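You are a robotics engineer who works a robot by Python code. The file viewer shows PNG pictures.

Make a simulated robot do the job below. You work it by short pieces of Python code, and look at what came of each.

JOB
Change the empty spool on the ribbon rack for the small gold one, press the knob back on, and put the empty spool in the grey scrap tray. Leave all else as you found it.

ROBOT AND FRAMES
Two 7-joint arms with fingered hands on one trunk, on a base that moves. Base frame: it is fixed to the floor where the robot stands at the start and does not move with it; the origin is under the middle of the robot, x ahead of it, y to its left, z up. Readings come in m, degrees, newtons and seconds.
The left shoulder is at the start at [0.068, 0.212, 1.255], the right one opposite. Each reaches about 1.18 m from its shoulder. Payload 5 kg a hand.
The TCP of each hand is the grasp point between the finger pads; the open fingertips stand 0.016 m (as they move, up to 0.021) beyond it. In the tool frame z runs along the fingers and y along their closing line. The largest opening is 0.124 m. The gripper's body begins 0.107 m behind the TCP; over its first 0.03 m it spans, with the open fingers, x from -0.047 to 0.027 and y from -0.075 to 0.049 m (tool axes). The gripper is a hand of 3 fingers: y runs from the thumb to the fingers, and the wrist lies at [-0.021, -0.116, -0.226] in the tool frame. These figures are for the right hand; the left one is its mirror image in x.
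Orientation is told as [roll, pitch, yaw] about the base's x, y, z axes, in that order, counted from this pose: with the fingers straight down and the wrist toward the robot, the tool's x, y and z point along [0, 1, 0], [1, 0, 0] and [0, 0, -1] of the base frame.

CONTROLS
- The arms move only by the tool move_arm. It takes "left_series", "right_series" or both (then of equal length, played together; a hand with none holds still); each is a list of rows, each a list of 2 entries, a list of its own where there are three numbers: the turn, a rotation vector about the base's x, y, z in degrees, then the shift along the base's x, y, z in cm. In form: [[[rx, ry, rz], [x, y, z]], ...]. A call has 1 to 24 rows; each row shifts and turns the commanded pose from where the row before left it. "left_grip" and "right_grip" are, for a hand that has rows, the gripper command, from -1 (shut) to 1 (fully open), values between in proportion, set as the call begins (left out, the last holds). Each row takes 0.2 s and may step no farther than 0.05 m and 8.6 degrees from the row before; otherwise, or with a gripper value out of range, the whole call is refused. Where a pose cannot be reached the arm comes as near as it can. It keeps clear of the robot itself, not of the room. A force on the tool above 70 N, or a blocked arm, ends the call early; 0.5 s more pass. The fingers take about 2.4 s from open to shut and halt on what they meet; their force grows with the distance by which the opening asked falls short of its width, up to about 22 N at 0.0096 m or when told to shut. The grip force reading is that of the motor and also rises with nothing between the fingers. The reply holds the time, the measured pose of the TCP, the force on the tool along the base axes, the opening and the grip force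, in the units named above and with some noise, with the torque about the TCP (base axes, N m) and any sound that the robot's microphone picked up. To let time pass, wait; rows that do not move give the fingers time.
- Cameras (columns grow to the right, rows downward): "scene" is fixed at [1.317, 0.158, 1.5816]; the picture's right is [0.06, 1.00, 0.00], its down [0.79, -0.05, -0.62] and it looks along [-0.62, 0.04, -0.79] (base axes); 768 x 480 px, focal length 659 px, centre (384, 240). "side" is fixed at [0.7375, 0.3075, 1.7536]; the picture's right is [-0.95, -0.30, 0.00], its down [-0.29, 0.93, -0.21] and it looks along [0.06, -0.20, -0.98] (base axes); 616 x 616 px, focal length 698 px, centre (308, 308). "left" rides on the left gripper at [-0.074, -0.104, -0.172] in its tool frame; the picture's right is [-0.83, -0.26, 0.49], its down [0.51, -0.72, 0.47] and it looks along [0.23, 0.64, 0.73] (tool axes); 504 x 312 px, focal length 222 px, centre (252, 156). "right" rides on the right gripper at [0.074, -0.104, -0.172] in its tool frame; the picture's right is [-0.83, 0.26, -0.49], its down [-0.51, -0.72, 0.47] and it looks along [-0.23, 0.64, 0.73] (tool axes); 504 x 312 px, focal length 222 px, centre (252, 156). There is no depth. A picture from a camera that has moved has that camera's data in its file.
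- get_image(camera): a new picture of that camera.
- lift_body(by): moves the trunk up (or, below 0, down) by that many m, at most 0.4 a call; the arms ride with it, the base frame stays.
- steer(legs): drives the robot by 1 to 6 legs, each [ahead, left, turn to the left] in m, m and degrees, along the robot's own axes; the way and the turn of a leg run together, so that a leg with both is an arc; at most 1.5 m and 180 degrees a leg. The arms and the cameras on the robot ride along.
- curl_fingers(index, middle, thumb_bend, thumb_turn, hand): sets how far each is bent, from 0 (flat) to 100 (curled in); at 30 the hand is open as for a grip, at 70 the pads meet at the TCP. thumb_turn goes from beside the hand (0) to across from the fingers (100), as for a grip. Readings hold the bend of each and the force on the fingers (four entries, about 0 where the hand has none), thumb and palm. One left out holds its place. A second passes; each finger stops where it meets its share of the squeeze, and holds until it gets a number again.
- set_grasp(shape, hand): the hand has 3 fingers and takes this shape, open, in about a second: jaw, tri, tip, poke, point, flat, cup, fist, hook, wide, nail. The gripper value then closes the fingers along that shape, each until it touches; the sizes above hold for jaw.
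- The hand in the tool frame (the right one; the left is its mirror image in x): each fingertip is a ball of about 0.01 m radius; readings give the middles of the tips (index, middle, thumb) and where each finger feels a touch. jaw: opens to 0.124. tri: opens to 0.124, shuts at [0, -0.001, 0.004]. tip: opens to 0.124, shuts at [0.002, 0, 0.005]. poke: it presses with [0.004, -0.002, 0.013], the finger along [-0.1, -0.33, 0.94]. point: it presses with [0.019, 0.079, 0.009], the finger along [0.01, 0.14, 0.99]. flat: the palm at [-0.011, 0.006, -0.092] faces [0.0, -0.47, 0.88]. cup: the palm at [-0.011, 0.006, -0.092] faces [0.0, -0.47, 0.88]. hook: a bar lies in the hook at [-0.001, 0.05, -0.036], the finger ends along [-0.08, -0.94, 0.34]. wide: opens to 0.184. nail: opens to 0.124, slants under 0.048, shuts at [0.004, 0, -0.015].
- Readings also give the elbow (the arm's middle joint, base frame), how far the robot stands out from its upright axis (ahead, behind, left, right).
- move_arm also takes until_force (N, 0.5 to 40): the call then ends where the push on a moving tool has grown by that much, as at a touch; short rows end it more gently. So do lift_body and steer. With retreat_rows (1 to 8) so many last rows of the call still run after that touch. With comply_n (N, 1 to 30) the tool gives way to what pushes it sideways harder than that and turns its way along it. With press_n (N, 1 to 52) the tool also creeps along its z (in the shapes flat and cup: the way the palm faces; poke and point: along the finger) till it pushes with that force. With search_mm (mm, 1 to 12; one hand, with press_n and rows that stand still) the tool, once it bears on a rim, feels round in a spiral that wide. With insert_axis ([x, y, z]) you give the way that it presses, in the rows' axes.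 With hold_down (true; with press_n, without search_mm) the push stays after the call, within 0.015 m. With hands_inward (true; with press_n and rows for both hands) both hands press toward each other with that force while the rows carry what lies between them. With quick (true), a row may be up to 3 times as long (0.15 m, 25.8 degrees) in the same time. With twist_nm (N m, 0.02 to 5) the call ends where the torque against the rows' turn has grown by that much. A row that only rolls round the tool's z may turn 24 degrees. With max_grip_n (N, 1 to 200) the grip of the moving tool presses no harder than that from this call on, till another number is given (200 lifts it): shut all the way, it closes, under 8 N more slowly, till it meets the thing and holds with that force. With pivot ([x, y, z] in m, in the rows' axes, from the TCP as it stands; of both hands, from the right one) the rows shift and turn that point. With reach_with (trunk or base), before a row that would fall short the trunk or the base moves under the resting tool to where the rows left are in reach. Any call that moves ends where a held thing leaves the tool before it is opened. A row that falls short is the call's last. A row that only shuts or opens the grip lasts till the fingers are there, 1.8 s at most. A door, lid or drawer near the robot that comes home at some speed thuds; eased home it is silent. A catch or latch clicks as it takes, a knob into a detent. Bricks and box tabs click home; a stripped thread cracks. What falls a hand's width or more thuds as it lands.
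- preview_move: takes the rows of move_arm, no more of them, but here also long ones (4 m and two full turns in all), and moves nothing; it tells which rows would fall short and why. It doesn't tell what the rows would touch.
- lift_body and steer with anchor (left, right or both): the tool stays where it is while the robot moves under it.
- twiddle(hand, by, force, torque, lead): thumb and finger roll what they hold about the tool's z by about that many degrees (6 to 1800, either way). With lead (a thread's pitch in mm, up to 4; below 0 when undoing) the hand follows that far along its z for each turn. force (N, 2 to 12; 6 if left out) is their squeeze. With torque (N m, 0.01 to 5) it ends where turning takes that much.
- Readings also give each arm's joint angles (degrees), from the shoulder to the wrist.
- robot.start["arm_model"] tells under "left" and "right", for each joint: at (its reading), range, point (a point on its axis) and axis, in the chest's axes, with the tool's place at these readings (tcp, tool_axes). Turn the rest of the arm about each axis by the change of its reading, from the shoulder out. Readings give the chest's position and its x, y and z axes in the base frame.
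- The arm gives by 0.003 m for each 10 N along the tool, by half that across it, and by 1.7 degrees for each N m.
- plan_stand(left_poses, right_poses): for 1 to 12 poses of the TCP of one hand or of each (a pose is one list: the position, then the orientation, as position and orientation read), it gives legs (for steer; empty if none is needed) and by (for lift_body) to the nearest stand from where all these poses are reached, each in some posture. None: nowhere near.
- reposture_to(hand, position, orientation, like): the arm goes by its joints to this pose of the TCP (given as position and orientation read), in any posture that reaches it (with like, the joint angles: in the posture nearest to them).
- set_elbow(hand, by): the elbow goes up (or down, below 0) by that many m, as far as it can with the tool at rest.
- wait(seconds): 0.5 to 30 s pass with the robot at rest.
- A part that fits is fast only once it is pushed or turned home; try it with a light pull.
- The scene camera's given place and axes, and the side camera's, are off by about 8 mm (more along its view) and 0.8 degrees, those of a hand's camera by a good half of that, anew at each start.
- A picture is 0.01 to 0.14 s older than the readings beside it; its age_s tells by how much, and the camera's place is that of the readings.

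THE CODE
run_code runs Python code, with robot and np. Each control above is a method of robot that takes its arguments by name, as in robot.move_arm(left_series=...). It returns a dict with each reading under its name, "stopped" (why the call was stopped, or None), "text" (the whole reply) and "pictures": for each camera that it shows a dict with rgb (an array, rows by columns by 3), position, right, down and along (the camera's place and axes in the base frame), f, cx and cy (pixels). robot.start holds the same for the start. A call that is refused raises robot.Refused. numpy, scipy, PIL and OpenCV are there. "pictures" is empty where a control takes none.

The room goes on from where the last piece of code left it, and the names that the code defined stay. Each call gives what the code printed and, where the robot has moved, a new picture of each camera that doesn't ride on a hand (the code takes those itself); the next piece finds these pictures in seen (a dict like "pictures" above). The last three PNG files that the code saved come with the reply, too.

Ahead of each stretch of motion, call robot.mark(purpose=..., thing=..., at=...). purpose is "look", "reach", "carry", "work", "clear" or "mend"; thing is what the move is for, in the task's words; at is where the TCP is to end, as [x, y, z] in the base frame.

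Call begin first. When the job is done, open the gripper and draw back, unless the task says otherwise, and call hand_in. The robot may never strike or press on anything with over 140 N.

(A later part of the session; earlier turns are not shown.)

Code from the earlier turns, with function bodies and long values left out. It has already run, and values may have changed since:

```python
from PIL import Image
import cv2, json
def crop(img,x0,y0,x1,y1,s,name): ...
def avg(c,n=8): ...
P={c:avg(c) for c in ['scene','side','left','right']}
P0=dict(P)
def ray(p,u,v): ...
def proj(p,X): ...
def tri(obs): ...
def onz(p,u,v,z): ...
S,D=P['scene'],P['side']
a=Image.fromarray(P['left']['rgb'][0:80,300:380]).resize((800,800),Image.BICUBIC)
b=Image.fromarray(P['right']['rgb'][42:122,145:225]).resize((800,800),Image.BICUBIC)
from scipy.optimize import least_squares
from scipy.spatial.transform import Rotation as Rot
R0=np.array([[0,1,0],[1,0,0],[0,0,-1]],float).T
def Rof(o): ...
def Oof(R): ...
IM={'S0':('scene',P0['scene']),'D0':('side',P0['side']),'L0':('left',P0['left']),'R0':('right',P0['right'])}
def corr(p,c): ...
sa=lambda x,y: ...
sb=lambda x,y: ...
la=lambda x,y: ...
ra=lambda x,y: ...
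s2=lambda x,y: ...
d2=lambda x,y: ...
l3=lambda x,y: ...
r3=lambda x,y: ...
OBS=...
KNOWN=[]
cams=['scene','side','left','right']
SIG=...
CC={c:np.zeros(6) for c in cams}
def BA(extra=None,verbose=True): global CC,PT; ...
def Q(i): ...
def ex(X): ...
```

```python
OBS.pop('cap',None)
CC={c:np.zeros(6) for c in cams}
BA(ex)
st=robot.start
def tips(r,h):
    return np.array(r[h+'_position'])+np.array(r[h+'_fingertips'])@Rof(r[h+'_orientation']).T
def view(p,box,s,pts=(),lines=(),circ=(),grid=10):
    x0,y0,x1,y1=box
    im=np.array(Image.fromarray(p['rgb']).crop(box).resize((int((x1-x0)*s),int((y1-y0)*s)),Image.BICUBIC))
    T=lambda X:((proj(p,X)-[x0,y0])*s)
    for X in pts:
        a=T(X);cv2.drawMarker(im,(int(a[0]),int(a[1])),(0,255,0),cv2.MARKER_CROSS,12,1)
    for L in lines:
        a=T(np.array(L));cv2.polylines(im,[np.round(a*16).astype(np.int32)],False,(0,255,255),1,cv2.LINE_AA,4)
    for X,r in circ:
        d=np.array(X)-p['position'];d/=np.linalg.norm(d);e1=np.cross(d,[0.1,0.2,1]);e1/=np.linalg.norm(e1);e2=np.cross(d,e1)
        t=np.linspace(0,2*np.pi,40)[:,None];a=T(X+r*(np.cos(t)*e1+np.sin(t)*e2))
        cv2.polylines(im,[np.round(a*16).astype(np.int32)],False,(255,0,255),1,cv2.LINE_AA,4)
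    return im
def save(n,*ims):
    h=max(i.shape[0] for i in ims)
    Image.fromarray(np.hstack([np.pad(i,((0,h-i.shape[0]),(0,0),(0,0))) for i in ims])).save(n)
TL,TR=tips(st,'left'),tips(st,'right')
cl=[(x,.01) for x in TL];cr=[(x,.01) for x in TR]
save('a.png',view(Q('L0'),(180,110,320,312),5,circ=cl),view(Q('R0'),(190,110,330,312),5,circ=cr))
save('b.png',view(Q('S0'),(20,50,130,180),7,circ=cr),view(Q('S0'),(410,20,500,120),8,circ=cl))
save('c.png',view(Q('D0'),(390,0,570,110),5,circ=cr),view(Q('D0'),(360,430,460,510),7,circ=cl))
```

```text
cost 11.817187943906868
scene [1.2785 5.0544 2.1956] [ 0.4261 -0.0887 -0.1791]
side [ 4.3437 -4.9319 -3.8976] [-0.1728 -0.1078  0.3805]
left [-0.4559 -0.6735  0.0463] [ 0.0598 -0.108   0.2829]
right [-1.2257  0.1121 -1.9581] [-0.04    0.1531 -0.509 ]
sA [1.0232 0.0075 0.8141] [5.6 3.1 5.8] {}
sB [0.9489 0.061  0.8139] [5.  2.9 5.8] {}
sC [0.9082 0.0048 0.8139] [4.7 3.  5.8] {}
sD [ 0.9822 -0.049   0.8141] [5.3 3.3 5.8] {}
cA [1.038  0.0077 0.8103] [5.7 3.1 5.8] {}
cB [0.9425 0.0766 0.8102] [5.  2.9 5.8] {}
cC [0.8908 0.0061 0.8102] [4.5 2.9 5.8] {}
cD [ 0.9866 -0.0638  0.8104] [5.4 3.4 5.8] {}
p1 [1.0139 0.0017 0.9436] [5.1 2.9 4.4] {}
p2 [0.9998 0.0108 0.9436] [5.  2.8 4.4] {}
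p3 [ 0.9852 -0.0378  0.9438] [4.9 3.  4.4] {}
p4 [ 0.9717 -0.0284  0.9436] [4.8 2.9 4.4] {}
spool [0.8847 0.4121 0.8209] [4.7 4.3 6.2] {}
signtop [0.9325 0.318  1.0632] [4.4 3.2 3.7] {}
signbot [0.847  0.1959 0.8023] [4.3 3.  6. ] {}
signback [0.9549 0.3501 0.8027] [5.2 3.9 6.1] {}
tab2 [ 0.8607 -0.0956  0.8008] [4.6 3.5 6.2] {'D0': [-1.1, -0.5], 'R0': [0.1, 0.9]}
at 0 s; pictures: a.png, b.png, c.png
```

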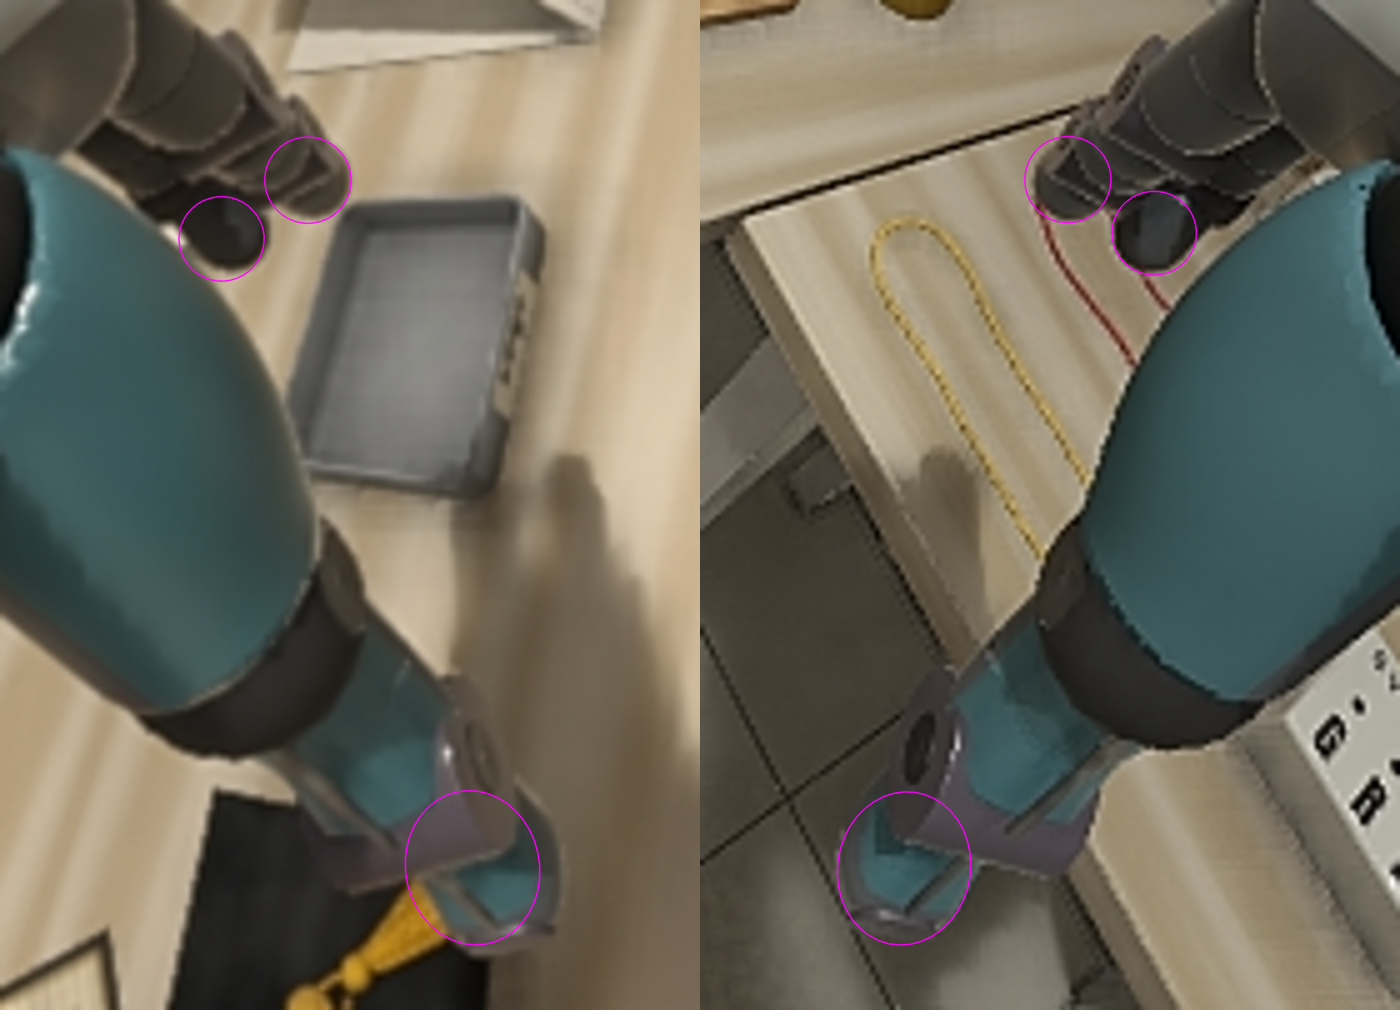

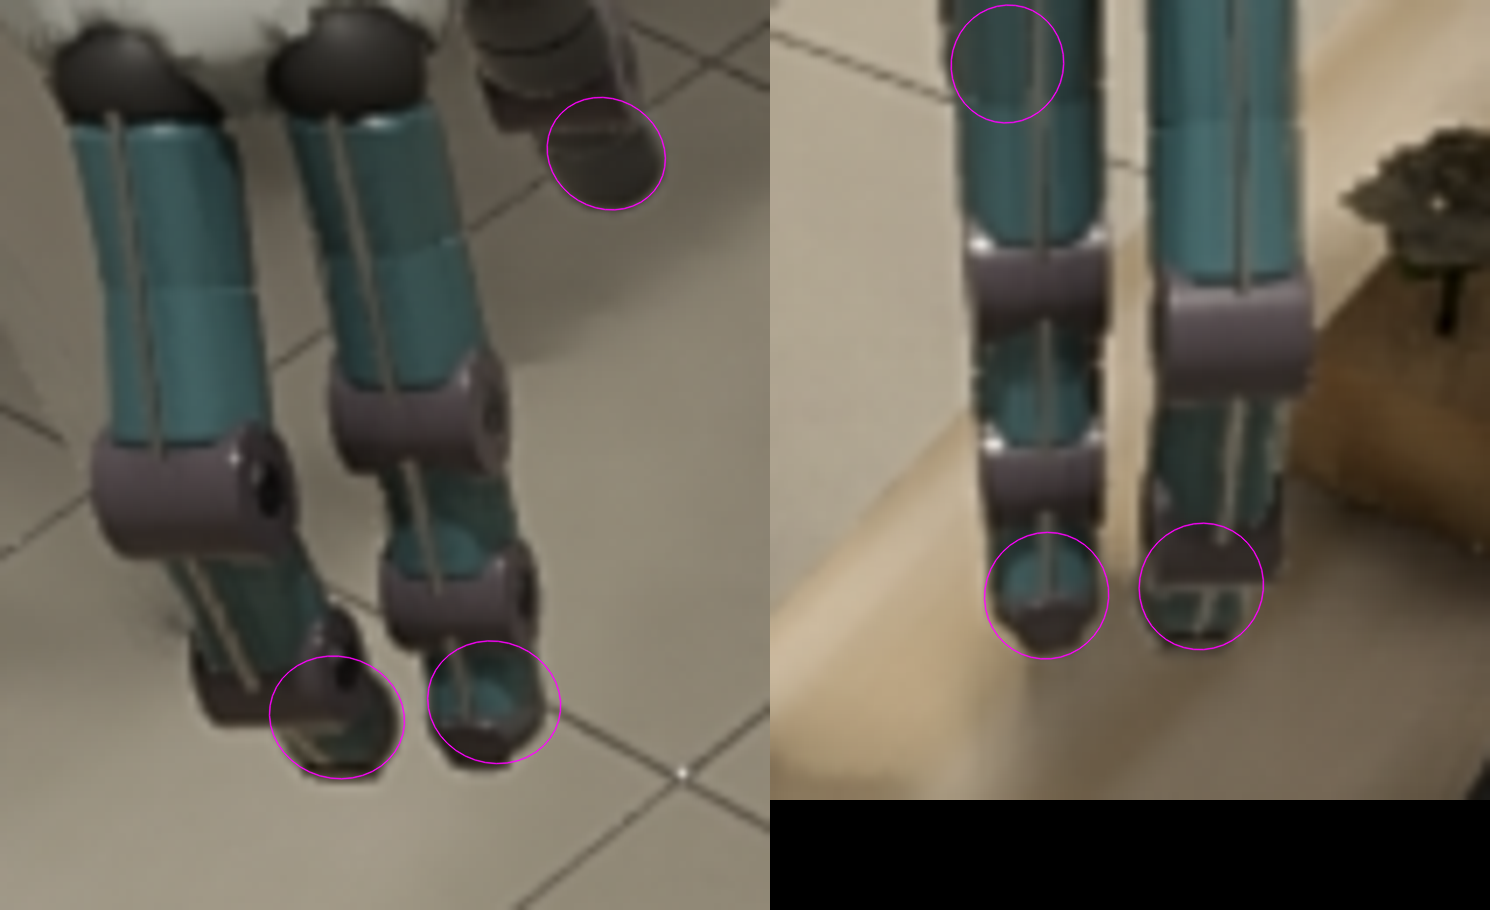

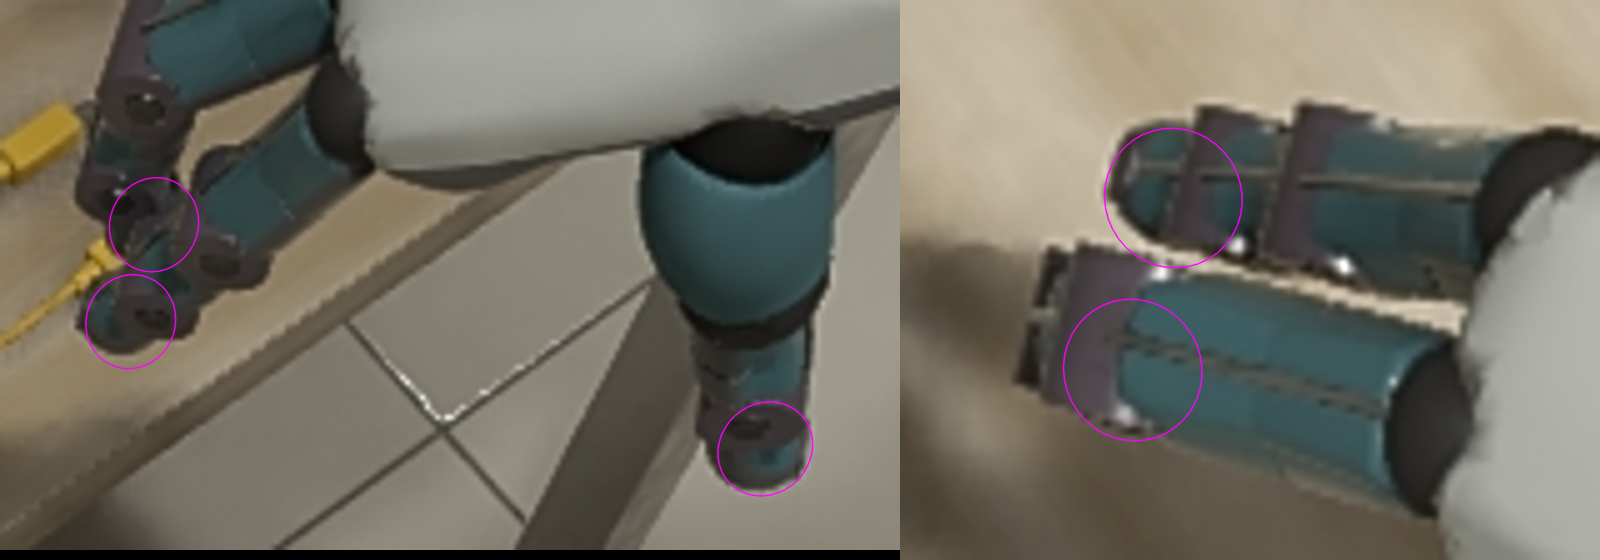

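```python
KNOWN=[('L0',TL[0],180+311/5,110+183/5,1.),('L0',TL[1],180+229/5,110+234/5,1.),('L0',TL[2],180+497/5,110+875/5,2.),
('R0',TR[0],190+372/5,110+183/5,1.),('R0',TR[1],190+454/5,110+234/5,1.),('R0',TR[2],190+205/5,110+868/5,2.),
('S0',TR[0],20+484/7,50+708/7,1.),('S0',TR[1],20+343/7,50+720/7,1.),('S0',TR[2],20+607/7,50+158/7,1.),
('S0',TL[0],410+274/8,20+592/8,1.),('S0',TL[1],410+428/8,20+585/8,1.),
('D0',TR[0],390+125/5,312/5,1.2),('D0',TR[2],390+760/5,447/5,1.2),('D0',TL[0],360+267/7,430+180/7,1.2)]
BA(ex)
a=(PT['sB']+PT['sC']-PT['sA']-PT['sD']);b=(PT['cB']+PT['cC']-PT['cA']-PT['cD']);c=PT['sA']+PT['sB']-PT['sC']-PT['sD']
print([np.degrees(np.arctan2(k[1],k[0])) for k in (a,b,c)],np.linalg.norm(b)/2,np.linalg.norm(c)/2)
hd=np.arctan2(*(a+b)[[1,0]]);U=np.array([np.cos(hd),np.sin(hd),0]);Z=np.array([0,0,1.]);V=np.cross(U,Z)
O=(PT['p2']+PT['p4'])/2
print(U,V,O)
def uvz(X): return np.array([(X-O)@U,(X-O)@V,X[2]])
for n in PT: print(n,uvz(PT[n]))
def ring(c,ax,r,n=60):
    ax=np.array(ax,float);e1=np.cross(ax,[0.01,0.02,1.]) if abs(ax[2])<.9 else np.cross(ax,[1,0,0]);e1/=np.linalg.norm(e1);e2=np.cross(ax,e1)
    t=np.linspace(0,2*np.pi,n)[:,None];return c+r*(np.cos(t)*e1+np.sin(t)*e2)
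def W(u,v,z): return np.array([O[0],O[1],0])+u*U+v*V+z*Z
def rackl(z=0.915,r=0.029):
    return [ring(W(u,0,z),U,r) for u in (0.001,0.023,0.046,0.069)]+[ring(W(u,0,z),U,0.015) for u in (0.071,0.095)]
save('a.png',view(Q('S0'),(195,310,285,410),9,lines=rackl()),view(Q('D0'),(165,140,255,235),9,lines=rackl()))
save('b.png',view(Q('L0'),(310,0,360,50),14,lines=rackl()),view(Q('R0'),(155,42,225,92),14,lines=rackl()))
```

```text
cost 17.839732752160906
scene [3.0749 4.2157 1.7253] [ 0.3839 -0.1676 -0.1539]
side [ 5.732  -1.8335 -4.6079] [-0.0378 -0.1797  0.4239]
left [-3.0538 -0.6723  1.3405] [0.0563 0.1111 0.3607]
right [-1.5714 -0.5424 -2.0906] [-0.1044  0.1324 -0.5338]
sA [1.0231 0.0079 0.8139] [1.1 1.  1.4] {}
sB [0.9487 0.0615 0.8137] [1.1 0.8 1.4] {}
sC [0.9079 0.0053 0.8137] [1.1 0.9 1.4] {}
sD [ 0.982  -0.0487  0.8139] [1.2 1.  1.4] {}
cA [1.0379 0.0081 0.8101] [1.2 1.  1.5] {}
cB [0.9423 0.0771 0.81  ] [1.1 0.8 1.4] {}
cC [0.8906 0.0066 0.8101] [1.1 0.9 1.4] {}
cD [ 0.9864 -0.0635  0.8102] [1.2 1.  1.4] {}
p1 [1.0136 0.0022 0.9435] [0.9 0.9 1.2] {}
p2 [0.9995 0.0113 0.9435] [0.9 0.9 1.2] {}
p3 [ 0.9849 -0.0373  0.9437] [0.9 0.9 1.2] {}
p4 [ 0.9713 -0.0279  0.9435] [0.9 0.8 1.2] {}
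spool [0.8845 0.413  0.8205] [1.2 1.1 1.8] {}
signtop [0.9319 0.3191 1.0628] [1.2 1.  1.5] {}
signbot [0.8468 0.1965 0.8021] [1.4 1.1 2. ] {}
signback [0.9548 0.3507 0.8023] [1.4 1.2 1.9] {}
tab2 [ 0.8604 -0.0953  0.8007] [1.2 1.1 1.9] {'D0': [-1.1, -0.5], 'R0': [0.2, 1.0]}
K0 L0 [ 0.6 -0.7]
K1 L0 [-0.3  0.9]
K2 L0 [-2.1 -1.1]
K3 R0 [-0.6 -0.4]
K4 R0 [0.3 0. ]
K5 R0 [ 0.3 -0. ]
K6 S0 [ 1.1 -0.4]
K7 S0 [-1.2  0.1]
K8 S0 [-0.4 -0.2]
K9 S0 [-0.3  0.6]
K10 S0 [-0.2  0.3]
K11 D0 [0.3 1.1]
K12 D0 [ 0.1 -0.7]
K13 D0 [0.4 1. ]
[np.float64(144.06688447751873), np.float64(143.97883300410683), np.float64(54.03511676087616)] 0.11832564937257489 0.06970285406762847
[-0.8092  0.5875  0.    ] [ 0.5875  0.8092 -0.    ] [ 0.9854 -0.0083  0.9435]
sA [-0.021   0.0353  0.8139]
sB [0.0707 0.035  0.8137]
sC [ 0.0706 -0.0345  0.8137]
sD [-0.021  -0.0347  0.8139]
cA [-0.0329  0.0441  0.8101]
cB [0.085  0.0438 0.81  ]
cC [ 0.0855 -0.0436  0.8101]
cD [-0.0332 -0.0441  0.8102]
p1 [-0.0166  0.0251  0.9435]
p2 [0.0001 0.0242 0.9435]
p3 [-0.0167 -0.0238  0.9437]
p4 [-0.0001 -0.0242  0.9435]
spool [0.3292 0.2816 0.8205]
signtop [0.2357 0.2335 1.0628]
signbot [0.2325 0.0843 0.8021]
signback [0.2357 0.2726 0.8023]
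tab2 [ 0.05   -0.1438  0.8007]
at 0 s; pictures: a.png, b.png
```

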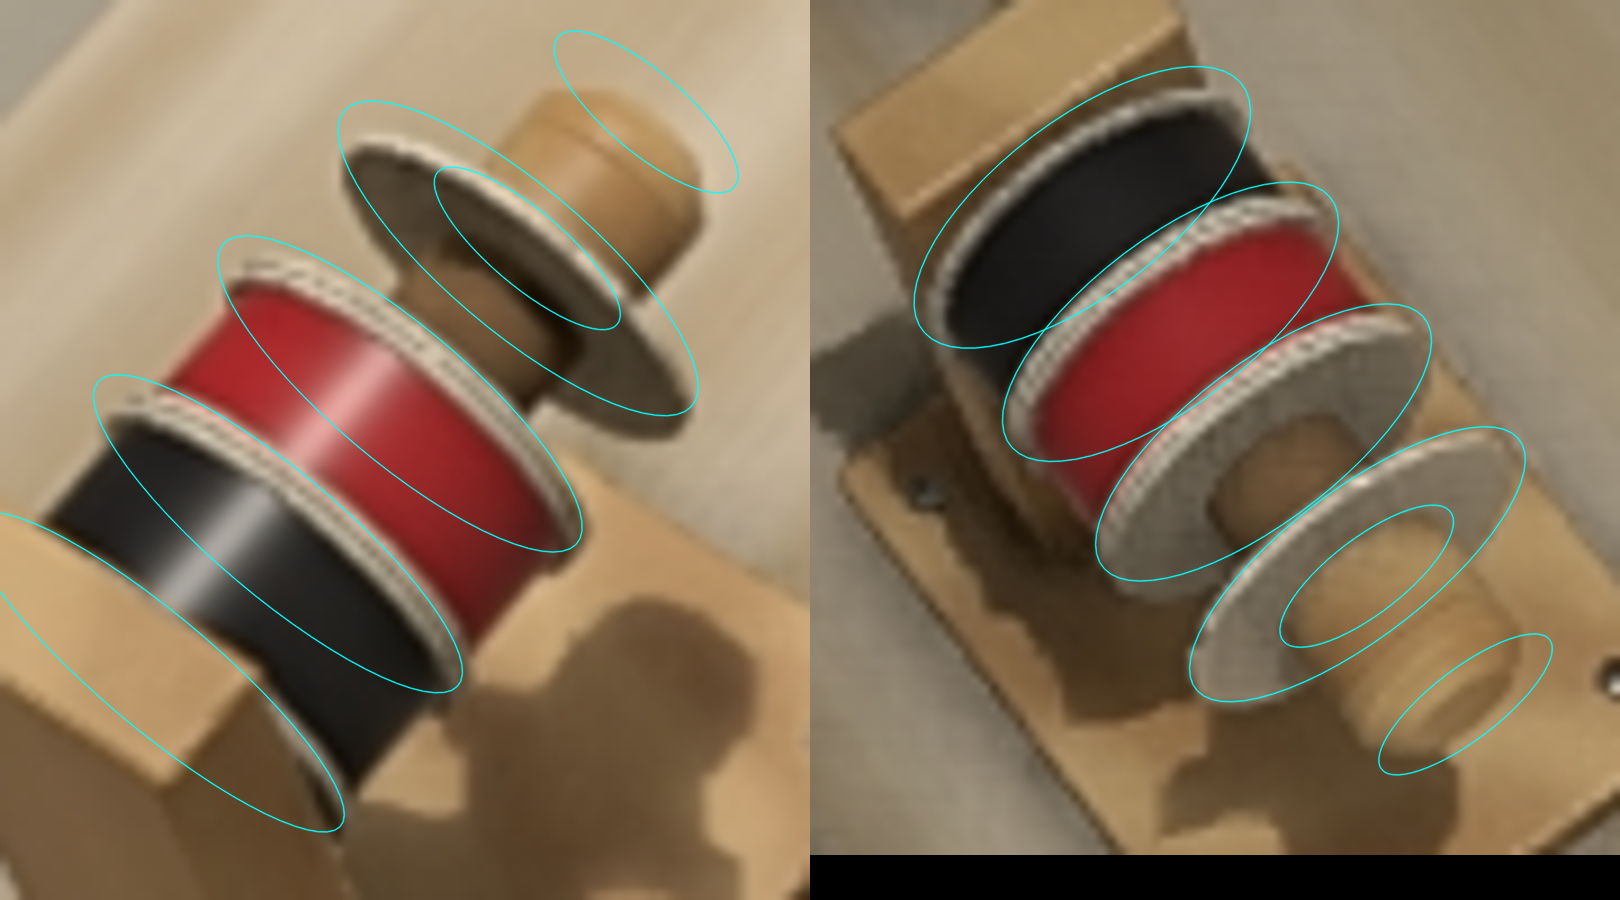

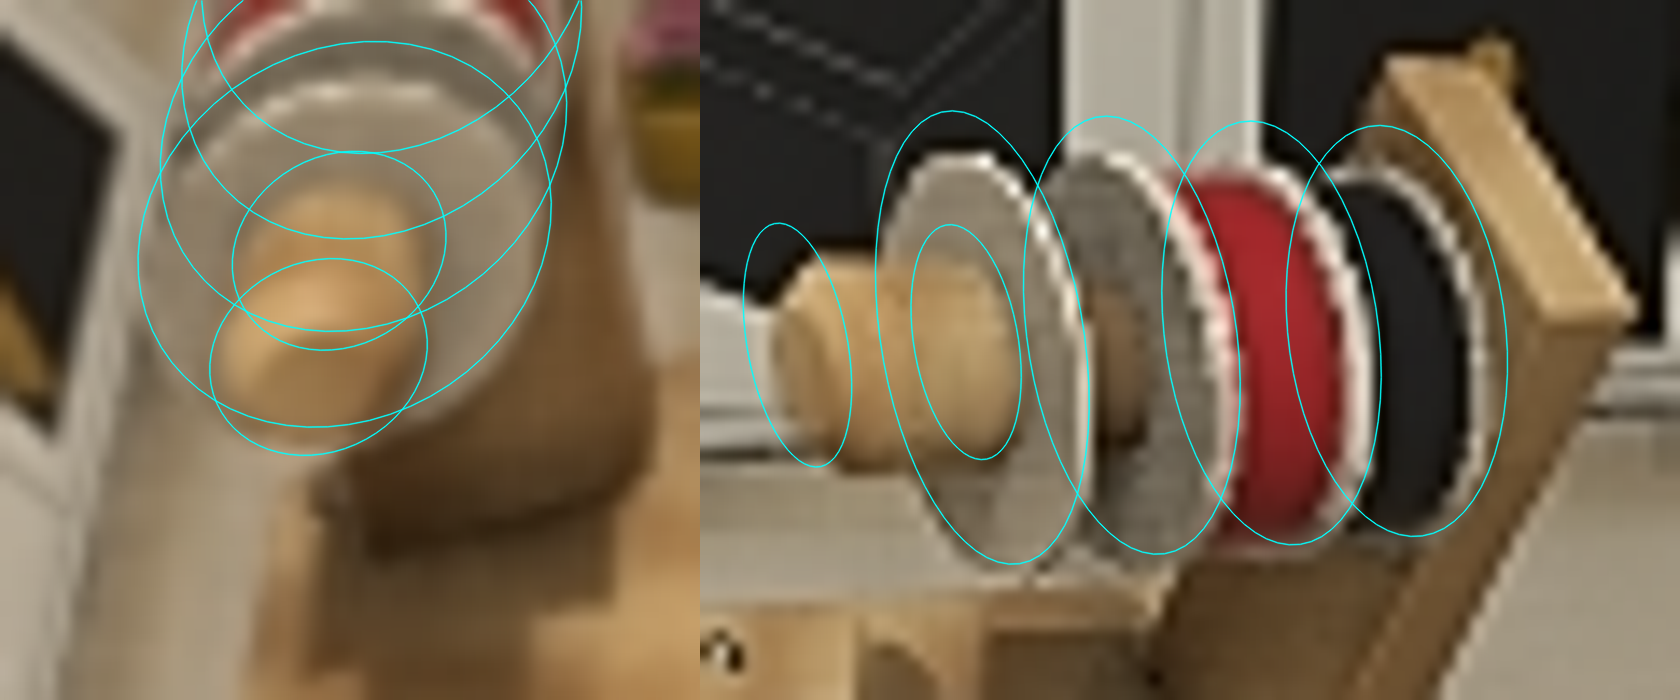

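```python
from scipy.spatial import ConvexHull
def sil_dist(p,rings,uv):
    a=proj(p,np.vstack(rings));h=ConvexHull(a)
    return (np.array(uv)@h.equations[:,:2].T+h.equations[:,2]).max(1)
def cv(pts,x0,y0,s,off=0): return [(x0+(x-off)/s,y0+y/s) for x,y in pts]
E={'S0':cv([(342,175),(380,250),(590,418),(655,440),(695,400),(400,133),(480,168),(640,298)],195,310,9),
'D0':cv([(1190,665),(1235,708),(1280,695),(1525,470),(1505,535),(1330,478),(1480,427),(1240,563)],165,140,9,810),
'L0':cv([(360,75),(545,220),(500,360),(420,420),(135,280),(170,190)],310,0,14),
'R0':cv([(960,152),(1094,400),(1030,572),(925,480),(885,250)],155,42,14,700)}
def f(x): return np.concatenate([sil_dist(Q(i),[ring(W(x[0]-d,x[1],x[2]),U,x[3]) for d in (0,0.0015)],E[i]) for i in E])
s=least_squares(f,[0.069,0,0.912,0.028],x_scale=.001,diff_step=None);print(s.x,np.round(s.fun,1));FL=s.x
K={'S0':cv([(490,155),(535,105),(590,88),(650,112),(695,165),(705,215),(650,290)],195,310,9),
'D0':cv([(1292,640),(1350,725),(1410,757),(1470,728),(1513,675),(1520,635),(1460,555)],165,140,9,810),
'L0':cv([(216,350),(245,420),(300,443),(380,405),(420,330),(420,250),(245,255)],310,0,14),
'R0':cv([(900,256),(830,257),(790,290),(773,350),(800,430),(860,472),(950,463)],155,42,14,700)}
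def knob(x): return [ring(W(0.069,x[0],x[1]),U,x[2]),ring(W(x[3]-x[4],x[0],x[1]),U,x[2]),ring(W(x[3],x[0],x[1]),U,x[2]-x[5])]
def f(x): return np.concatenate([sil_dist(Q(i),knob(x),K[i]) for i in K]+[[(x[4]-.004)*300,(x[5]-.004)*300]])
s=least_squares(f,[0,0.913,0.013,0.093,0.004,0.004],x_scale=.001);print(s.x,np.round(s.fun,1));KN=s.x
L=[ring(W(u,FL[1],FL[2]),U,FL[3]) for u in (0.002,0.0235,0.046,FL[0])]+knob(KN)
save('a.png',view(Q('S0'),(195,310,285,410),9,lines=L),view(Q('D0'),(165,140,255,235),9,lines=L))
save('b.png',view(Q('L0'),(310,0,360,50),14,lines=L),view(Q('R0'),(155,42,225,92),14,lines=L))
G=PT['spool'];L=[ring(G,Z,0.0295),ring(G,Z,0.0065),ring(G-0.021*Z,Z,0.0295)]
save('c.png',view(Q('S0'),(520,298,590,368),11,lines=L),view(Q('D0'),(140,469,210,539),11,lines=L))
```

```text
[0.0683 0.0001 0.9108 0.0283] [-0.4 -0.1 -0.4 -0.1  0.  -0.4 -0.3  0.2 -0.3  0.4 -0.   0.6  1.2  1.1
  0.3  0.4 -0.6 -0.4  0.  -0.   1.   0.2 -0.8  0.2 -0.3 -0.8 -0.5]
[0.0007 0.9114 0.0134 0.0932 0.0041 0.0038] [ 0.2  0.2 -0.  -0.1 -0.4 -0.2 -0.1 -0.4  0.2  0.7  0.4  0.2  0.4  0.1
  0.9  0.3  0.2 -0.7 -0.2 -1.1  0.3 -0.1 -0.2 -0.6 -0.3 -0.1  0.3 -0.
  0.  -0.1]
at 0 s; pictures: a.png, b.png, c.png
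```

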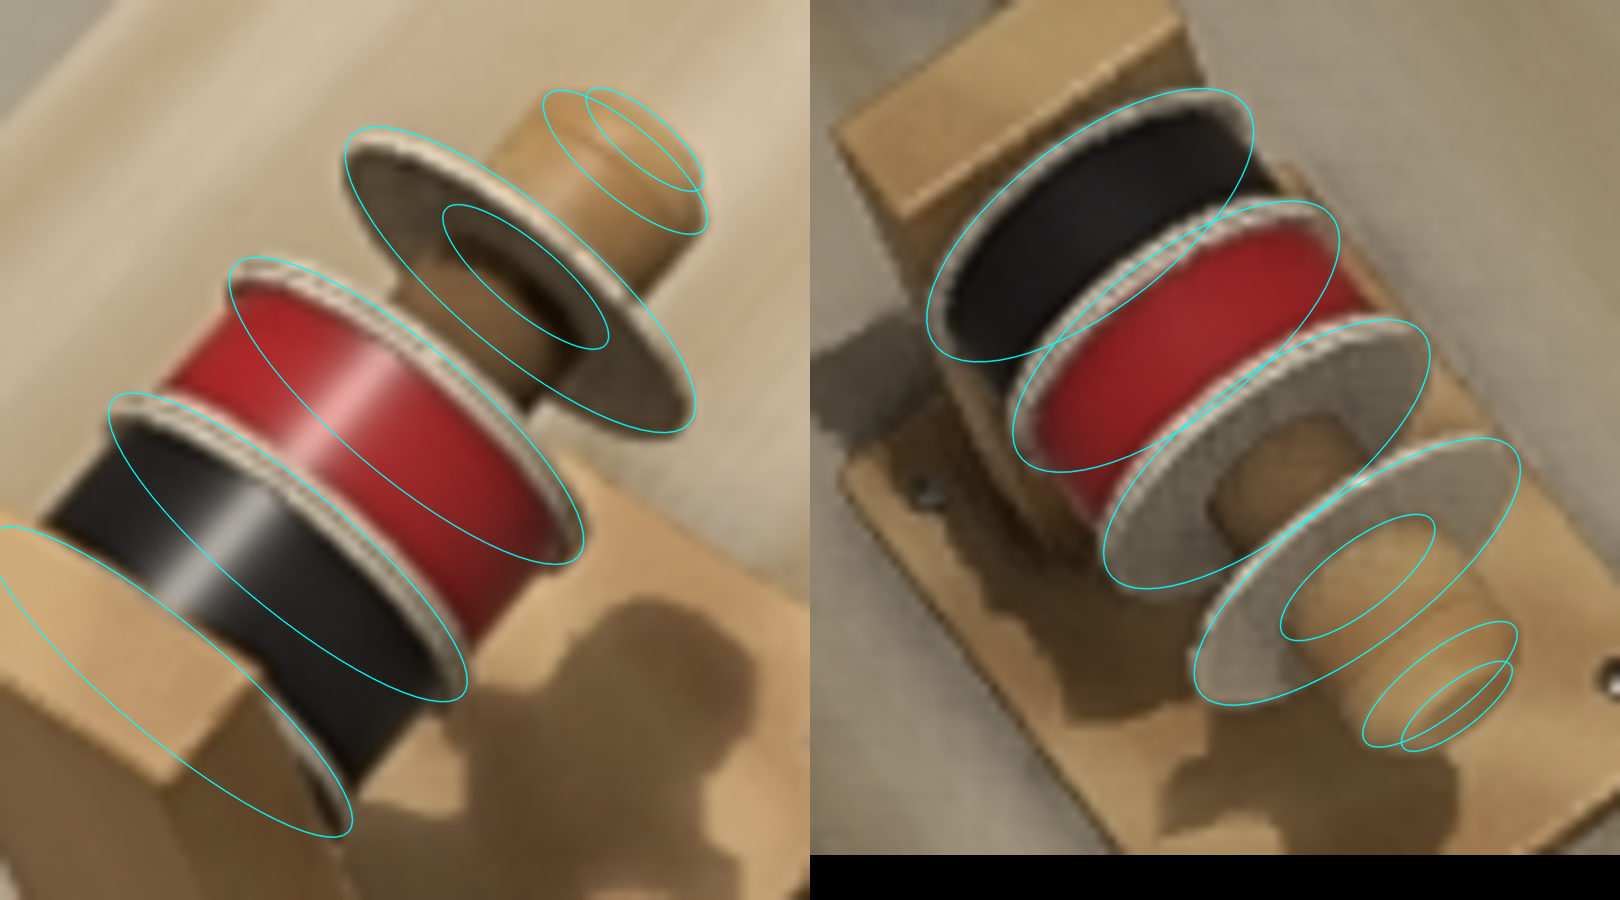

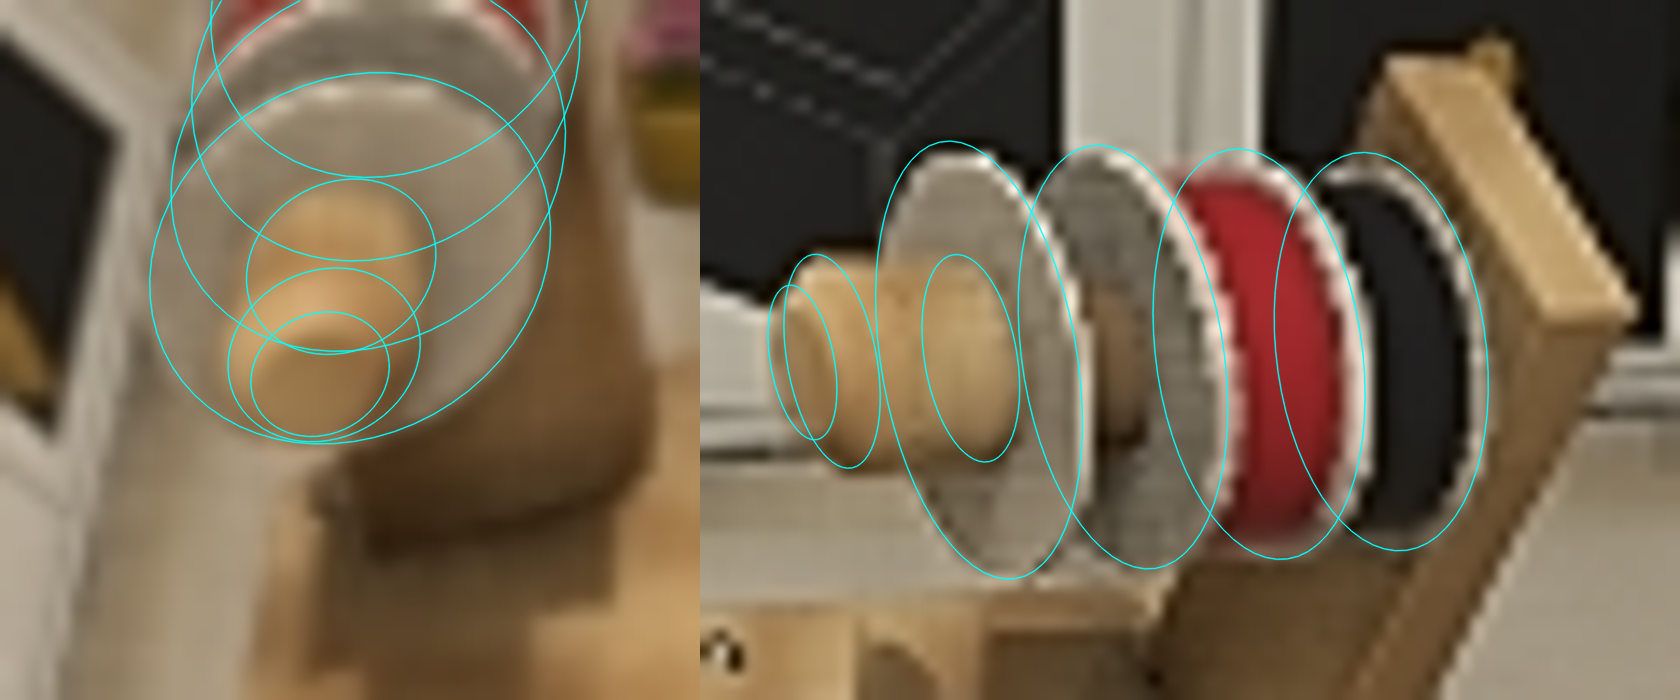

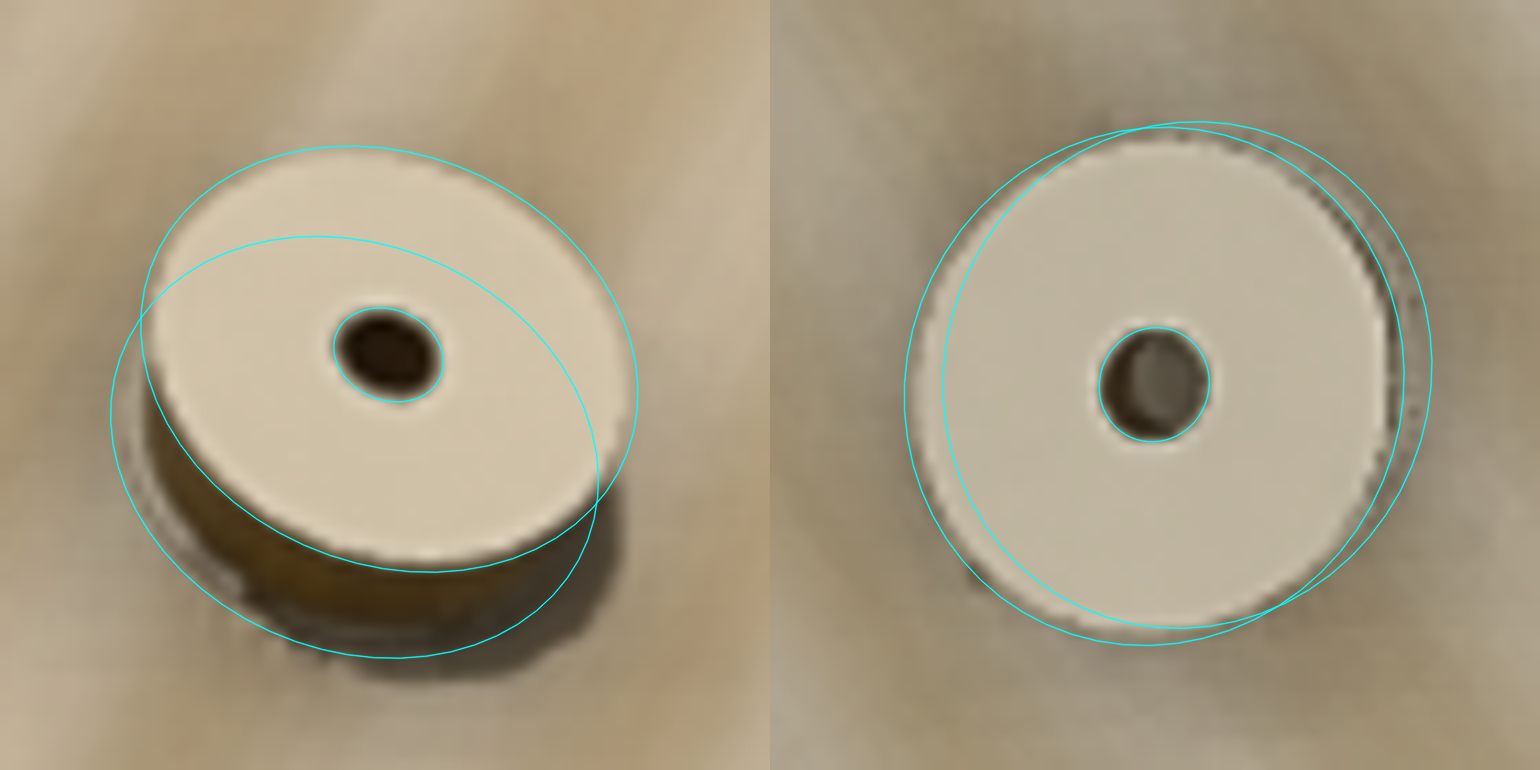

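```python
from scipy.interpolate import CubicSpline, PchipInterpolator
from scipy.spatial.transform import Slerp, RotationSpline
last=dict(st)
def pose(h,r=None):
    r=r or last;return np.array(r[h+'_position']),Rof(r[h+'_orientation'])
def Ryz(y,z): y=np.array(y,float);z=np.array(z,float);return np.array([np.cross(y,z),y,z]).T
def path(wps,n=None,vmax=0.04,wmax=7.5,ease=0.25):
    """poses along a smooth path through waypoints [(p,R)..]; first is the start"""
    ps=np.array([w[0] for w in wps]);Rs=Rot.from_matrix([w[1] for w in wps])
    seg=np.maximum(np.linalg.norm(np.diff(ps,axis=0),axis=1)/vmax,np.degrees((Rs[1:]*Rs[:-1].inv()).magnitude())/wmax)+1e-6
    k=np.r_[0,np.cumsum(seg)]
    fp=PchipInterpolator(k,ps)
    rv=(Rs*Rs[0].inv()).as_rotvec();fr=PchipInterpolator(k,rv)
    ss=np.linspace(0,k[-1],600);pp=fp(ss);rr=Rot.from_rotvec(fr(ss))
    c=np.r_[0,np.cumsum(np.maximum(np.linalg.norm(np.diff(pp,axis=0),axis=1)/vmax,np.degrees((rr[1:]*rr[:-1].inv()).magnitude())/wmax)+1e-9)]
    if n is None: n=max(2,int(np.ceil(c[-1]/(1-ease))))
    t=np.linspace(0,1,2001);v=np.minimum(1,np.minimum(t,1-t)/ease);s=np.cumsum(v);s=(s-s[0])/(s[-1]-s[0])
    sk=np.interp(np.interp(np.linspace(0,1,n+1),t,s)*c[-1],c,ss)
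    return [(fp(x),Rot.from_rotvec(fr(x)).as_matrix()@wps[0][1]) for x in sk]
def rows(ps):
    return [[np.degrees(Rot.from_matrix(b[1]@a[1].T).as_rotvec()).tolist(),((b[0]-a[0])*100).tolist()] for a,b in zip(ps[:-1],ps[1:])]
ZERO=[[0,0,0],[0,0,0]]
def lin(d,n): return [[[0,0,0],(np.array(d)*100/n).tolist()] for _ in range(n)]
def show(r,hs=('left','right')):
    print('t',r['time'],'stopped',r['stopped'])
    for h in hs:
        print(h,'uvz',uvz(np.array(r[h+'_position'])),{k[len(h)+1:]:v for k,v in r.items() if k.startswith(h+'_')})
    print({k:v for k,v in r.items() if not k.startswith(('left_','right_')) and k not in('text','pictures','time','stopped','chest axes','stands out')})
def mv(**k):
    global last
    r=robot.move_arm(**k);last=r;return r
RL=Ryz(V,-U)
ph=np.radians(38);RR=Ryz(V*np.cos(ph)-Z*np.sin(ph),-U)
print(Oof(RL),Oof(RR))
ZP=0.9113;VP=0.0004
pre=W(0.135,VP-0.001,ZP+0.003)
pl=path([pose('left'),(W(0.22,-0.002,0.925),Rot.from_rotvec(V*np.radians(12)).as_matrix()@RL if False else Slerp([0,1],Rot.from_matrix([pose('left')[1],RL]))(0.87).as_matrix()),(pre,RL)])
print(len(pl));rw=rows(pl)
print(robot.preview_move(left_series=rw+lin(-U*0.08,2))['text'])
pr=path([pose('right'),(W(0.15,-0.01,0.92),RR),(W(0.068,0,ZP),RR)])
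print(len(pr));print(robot.preview_move(right_series=rows(pr))['text'])
for n,(x,y) in dict(a=(592,836),b=(712,985),c=(600,1080),d=(483,930)).items(): print(n,uvz(onz(Q('D0'),x/2,y/2,0.824)))
```

```text
[-90.       0.      54.0173] [-90.      38.      54.0173]
20
every row is in reach
left fingertips at the last pose, as now bent (base frame): [[0.985, 0.079, 0.924], [0.986, 0.079, 0.899], [0.899, -0.036, 0.915]]
27
Traceback (most recent call last):
  File "code8", line 42, in <module>
    print(len(pr));print(robot.preview_move(right_series=rows(pr))['text'])
                         ~~~~~~~~~~~~~~~~~~^^^^^^^^^^^^^^^^^^^^^^^
Refused: the rows must be a list of 1 to 24 entries
at 0 s; pictures: scene, side
```

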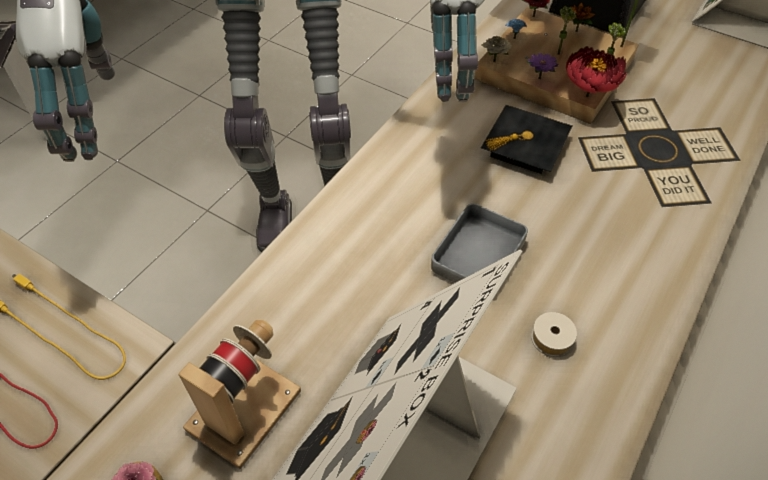

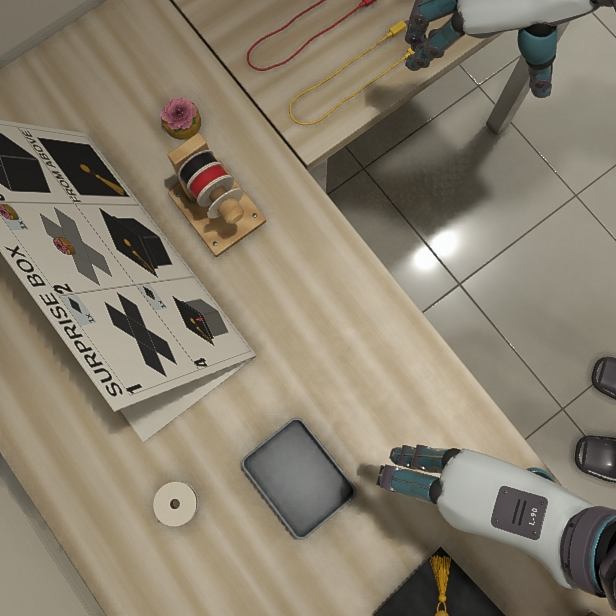

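```python
pr=path([pose('right'),(W(0.15,-0.01,0.92),RR),(W(0.068,0,ZP),RR)],n=20)
print(robot.preview_move(right_series=rows(pr))['text'])
TRAY={n:uvz(onz(Q('D0'),x/2,y/2,0.824)) for n,(x,y) in dict(a=(592,836),b=(712,985),c=(600,1080),d=(483,930)).items()};print(TRAY)
tc=W(*np.mean(list(TRAY.values()),0));print(tc)
for yaw in (-25,0,30,54):
    print(yaw,robot.preview_move(right_series=rows(path([pose('right'),(tc+0.1*Z,Rof([0,0,yaw])),(tc,Rof([0,0,yaw]))],n=16)))['text'])
for yaw in (0,20):
    print(yaw,robot.preview_move(left_series=rows(path([pose('left'),(G+0.1*Z,Rof([0,0,yaw])),(G,Rof([0,0,yaw]))],n=16)))['text'])
save('a.png',view(Q('D0'),(230,405,370,550),6),view(Q('S0'),(420,190,540,290),6))
```

```text
every row is in reach
right fingertips at the last pose, as now bent (base frame): [[0.964, 0.07, 0.86], [0.974, 0.082, 0.879], [0.899, -0.016, 0.955]]
{'a': array([0.3357, 0.09  , 0.824 ]), 'b': array([0.459 , 0.0851, 0.824 ]), 'c': array([0.4623, 0.1784, 0.824 ]), 'd': array([0.3414, 0.1833, 0.824 ])}
[0.7409 0.3351 0.824 ]
-25 right hand would fall short: row 11, 12, 13, 14, 15, 16 (row 11: the arm would meet the other arm; short by 0.015 m and 1.0 degrees; the last pose is in reach with the trunk moved by 0.05 m; with reach_with the robot looks for a place from which the rows are in reach)
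right fingertips at the last pose, as now bent (base frame): [[0.809, 0.313, 0.819], [0.8, 0.29, 0.818], [0.676, 0.365, 0.821]]
0 right hand would fall short: row 11, 12, 13, 14, 15, 16 (row 11: the arm would meet the other arm; short by 0.004 m and 0.0 degrees; the last pose is in reach with the trunk moved by 0.05 m; with reach_with the robot looks for a place from which the rows are in reach)
right fingertips at the last pose, as now bent (base frame): [[0.812, 0.343, 0.819], [0.813, 0.318, 0.818], [0.669, 0.335, 0.821]]
30 right hand would fall short: row 12, 13, 14, 15, 16 (row 12: the arm would meet the other arm; short by 0.012 m and 0.0 degrees; the last pose is in reach with the trunk moved by 0.05 m; with reach_with the robot looks for a place from which the rows are in reach)
right fingertips at the last pose, as now bent (base frame): [[0.798, 0.378, 0.819], [0.812, 0.357, 0.818], [0.679, 0.299, 0.821]]
54 every row is in reach
right fingertips at the last pose, as now bent (base frame): [[0.776, 0.397, 0.819], [0.796, 0.383, 0.818], [0.699, 0.276, 0.821]]
0 every row is in reach
left fingertips at the last pose, as now bent (base frame): [[0.955, 0.404, 0.817], [0.955, 0.429, 0.816], [0.812, 0.413, 0.819]]
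20 every row is in reach
left fingertips at the last pose, as now bent (base frame): [[0.953, 0.429, 0.817], [0.945, 0.453, 0.816], [0.816, 0.388, 0.819]]
at 0 s; pictures: scene, side, a.png
```

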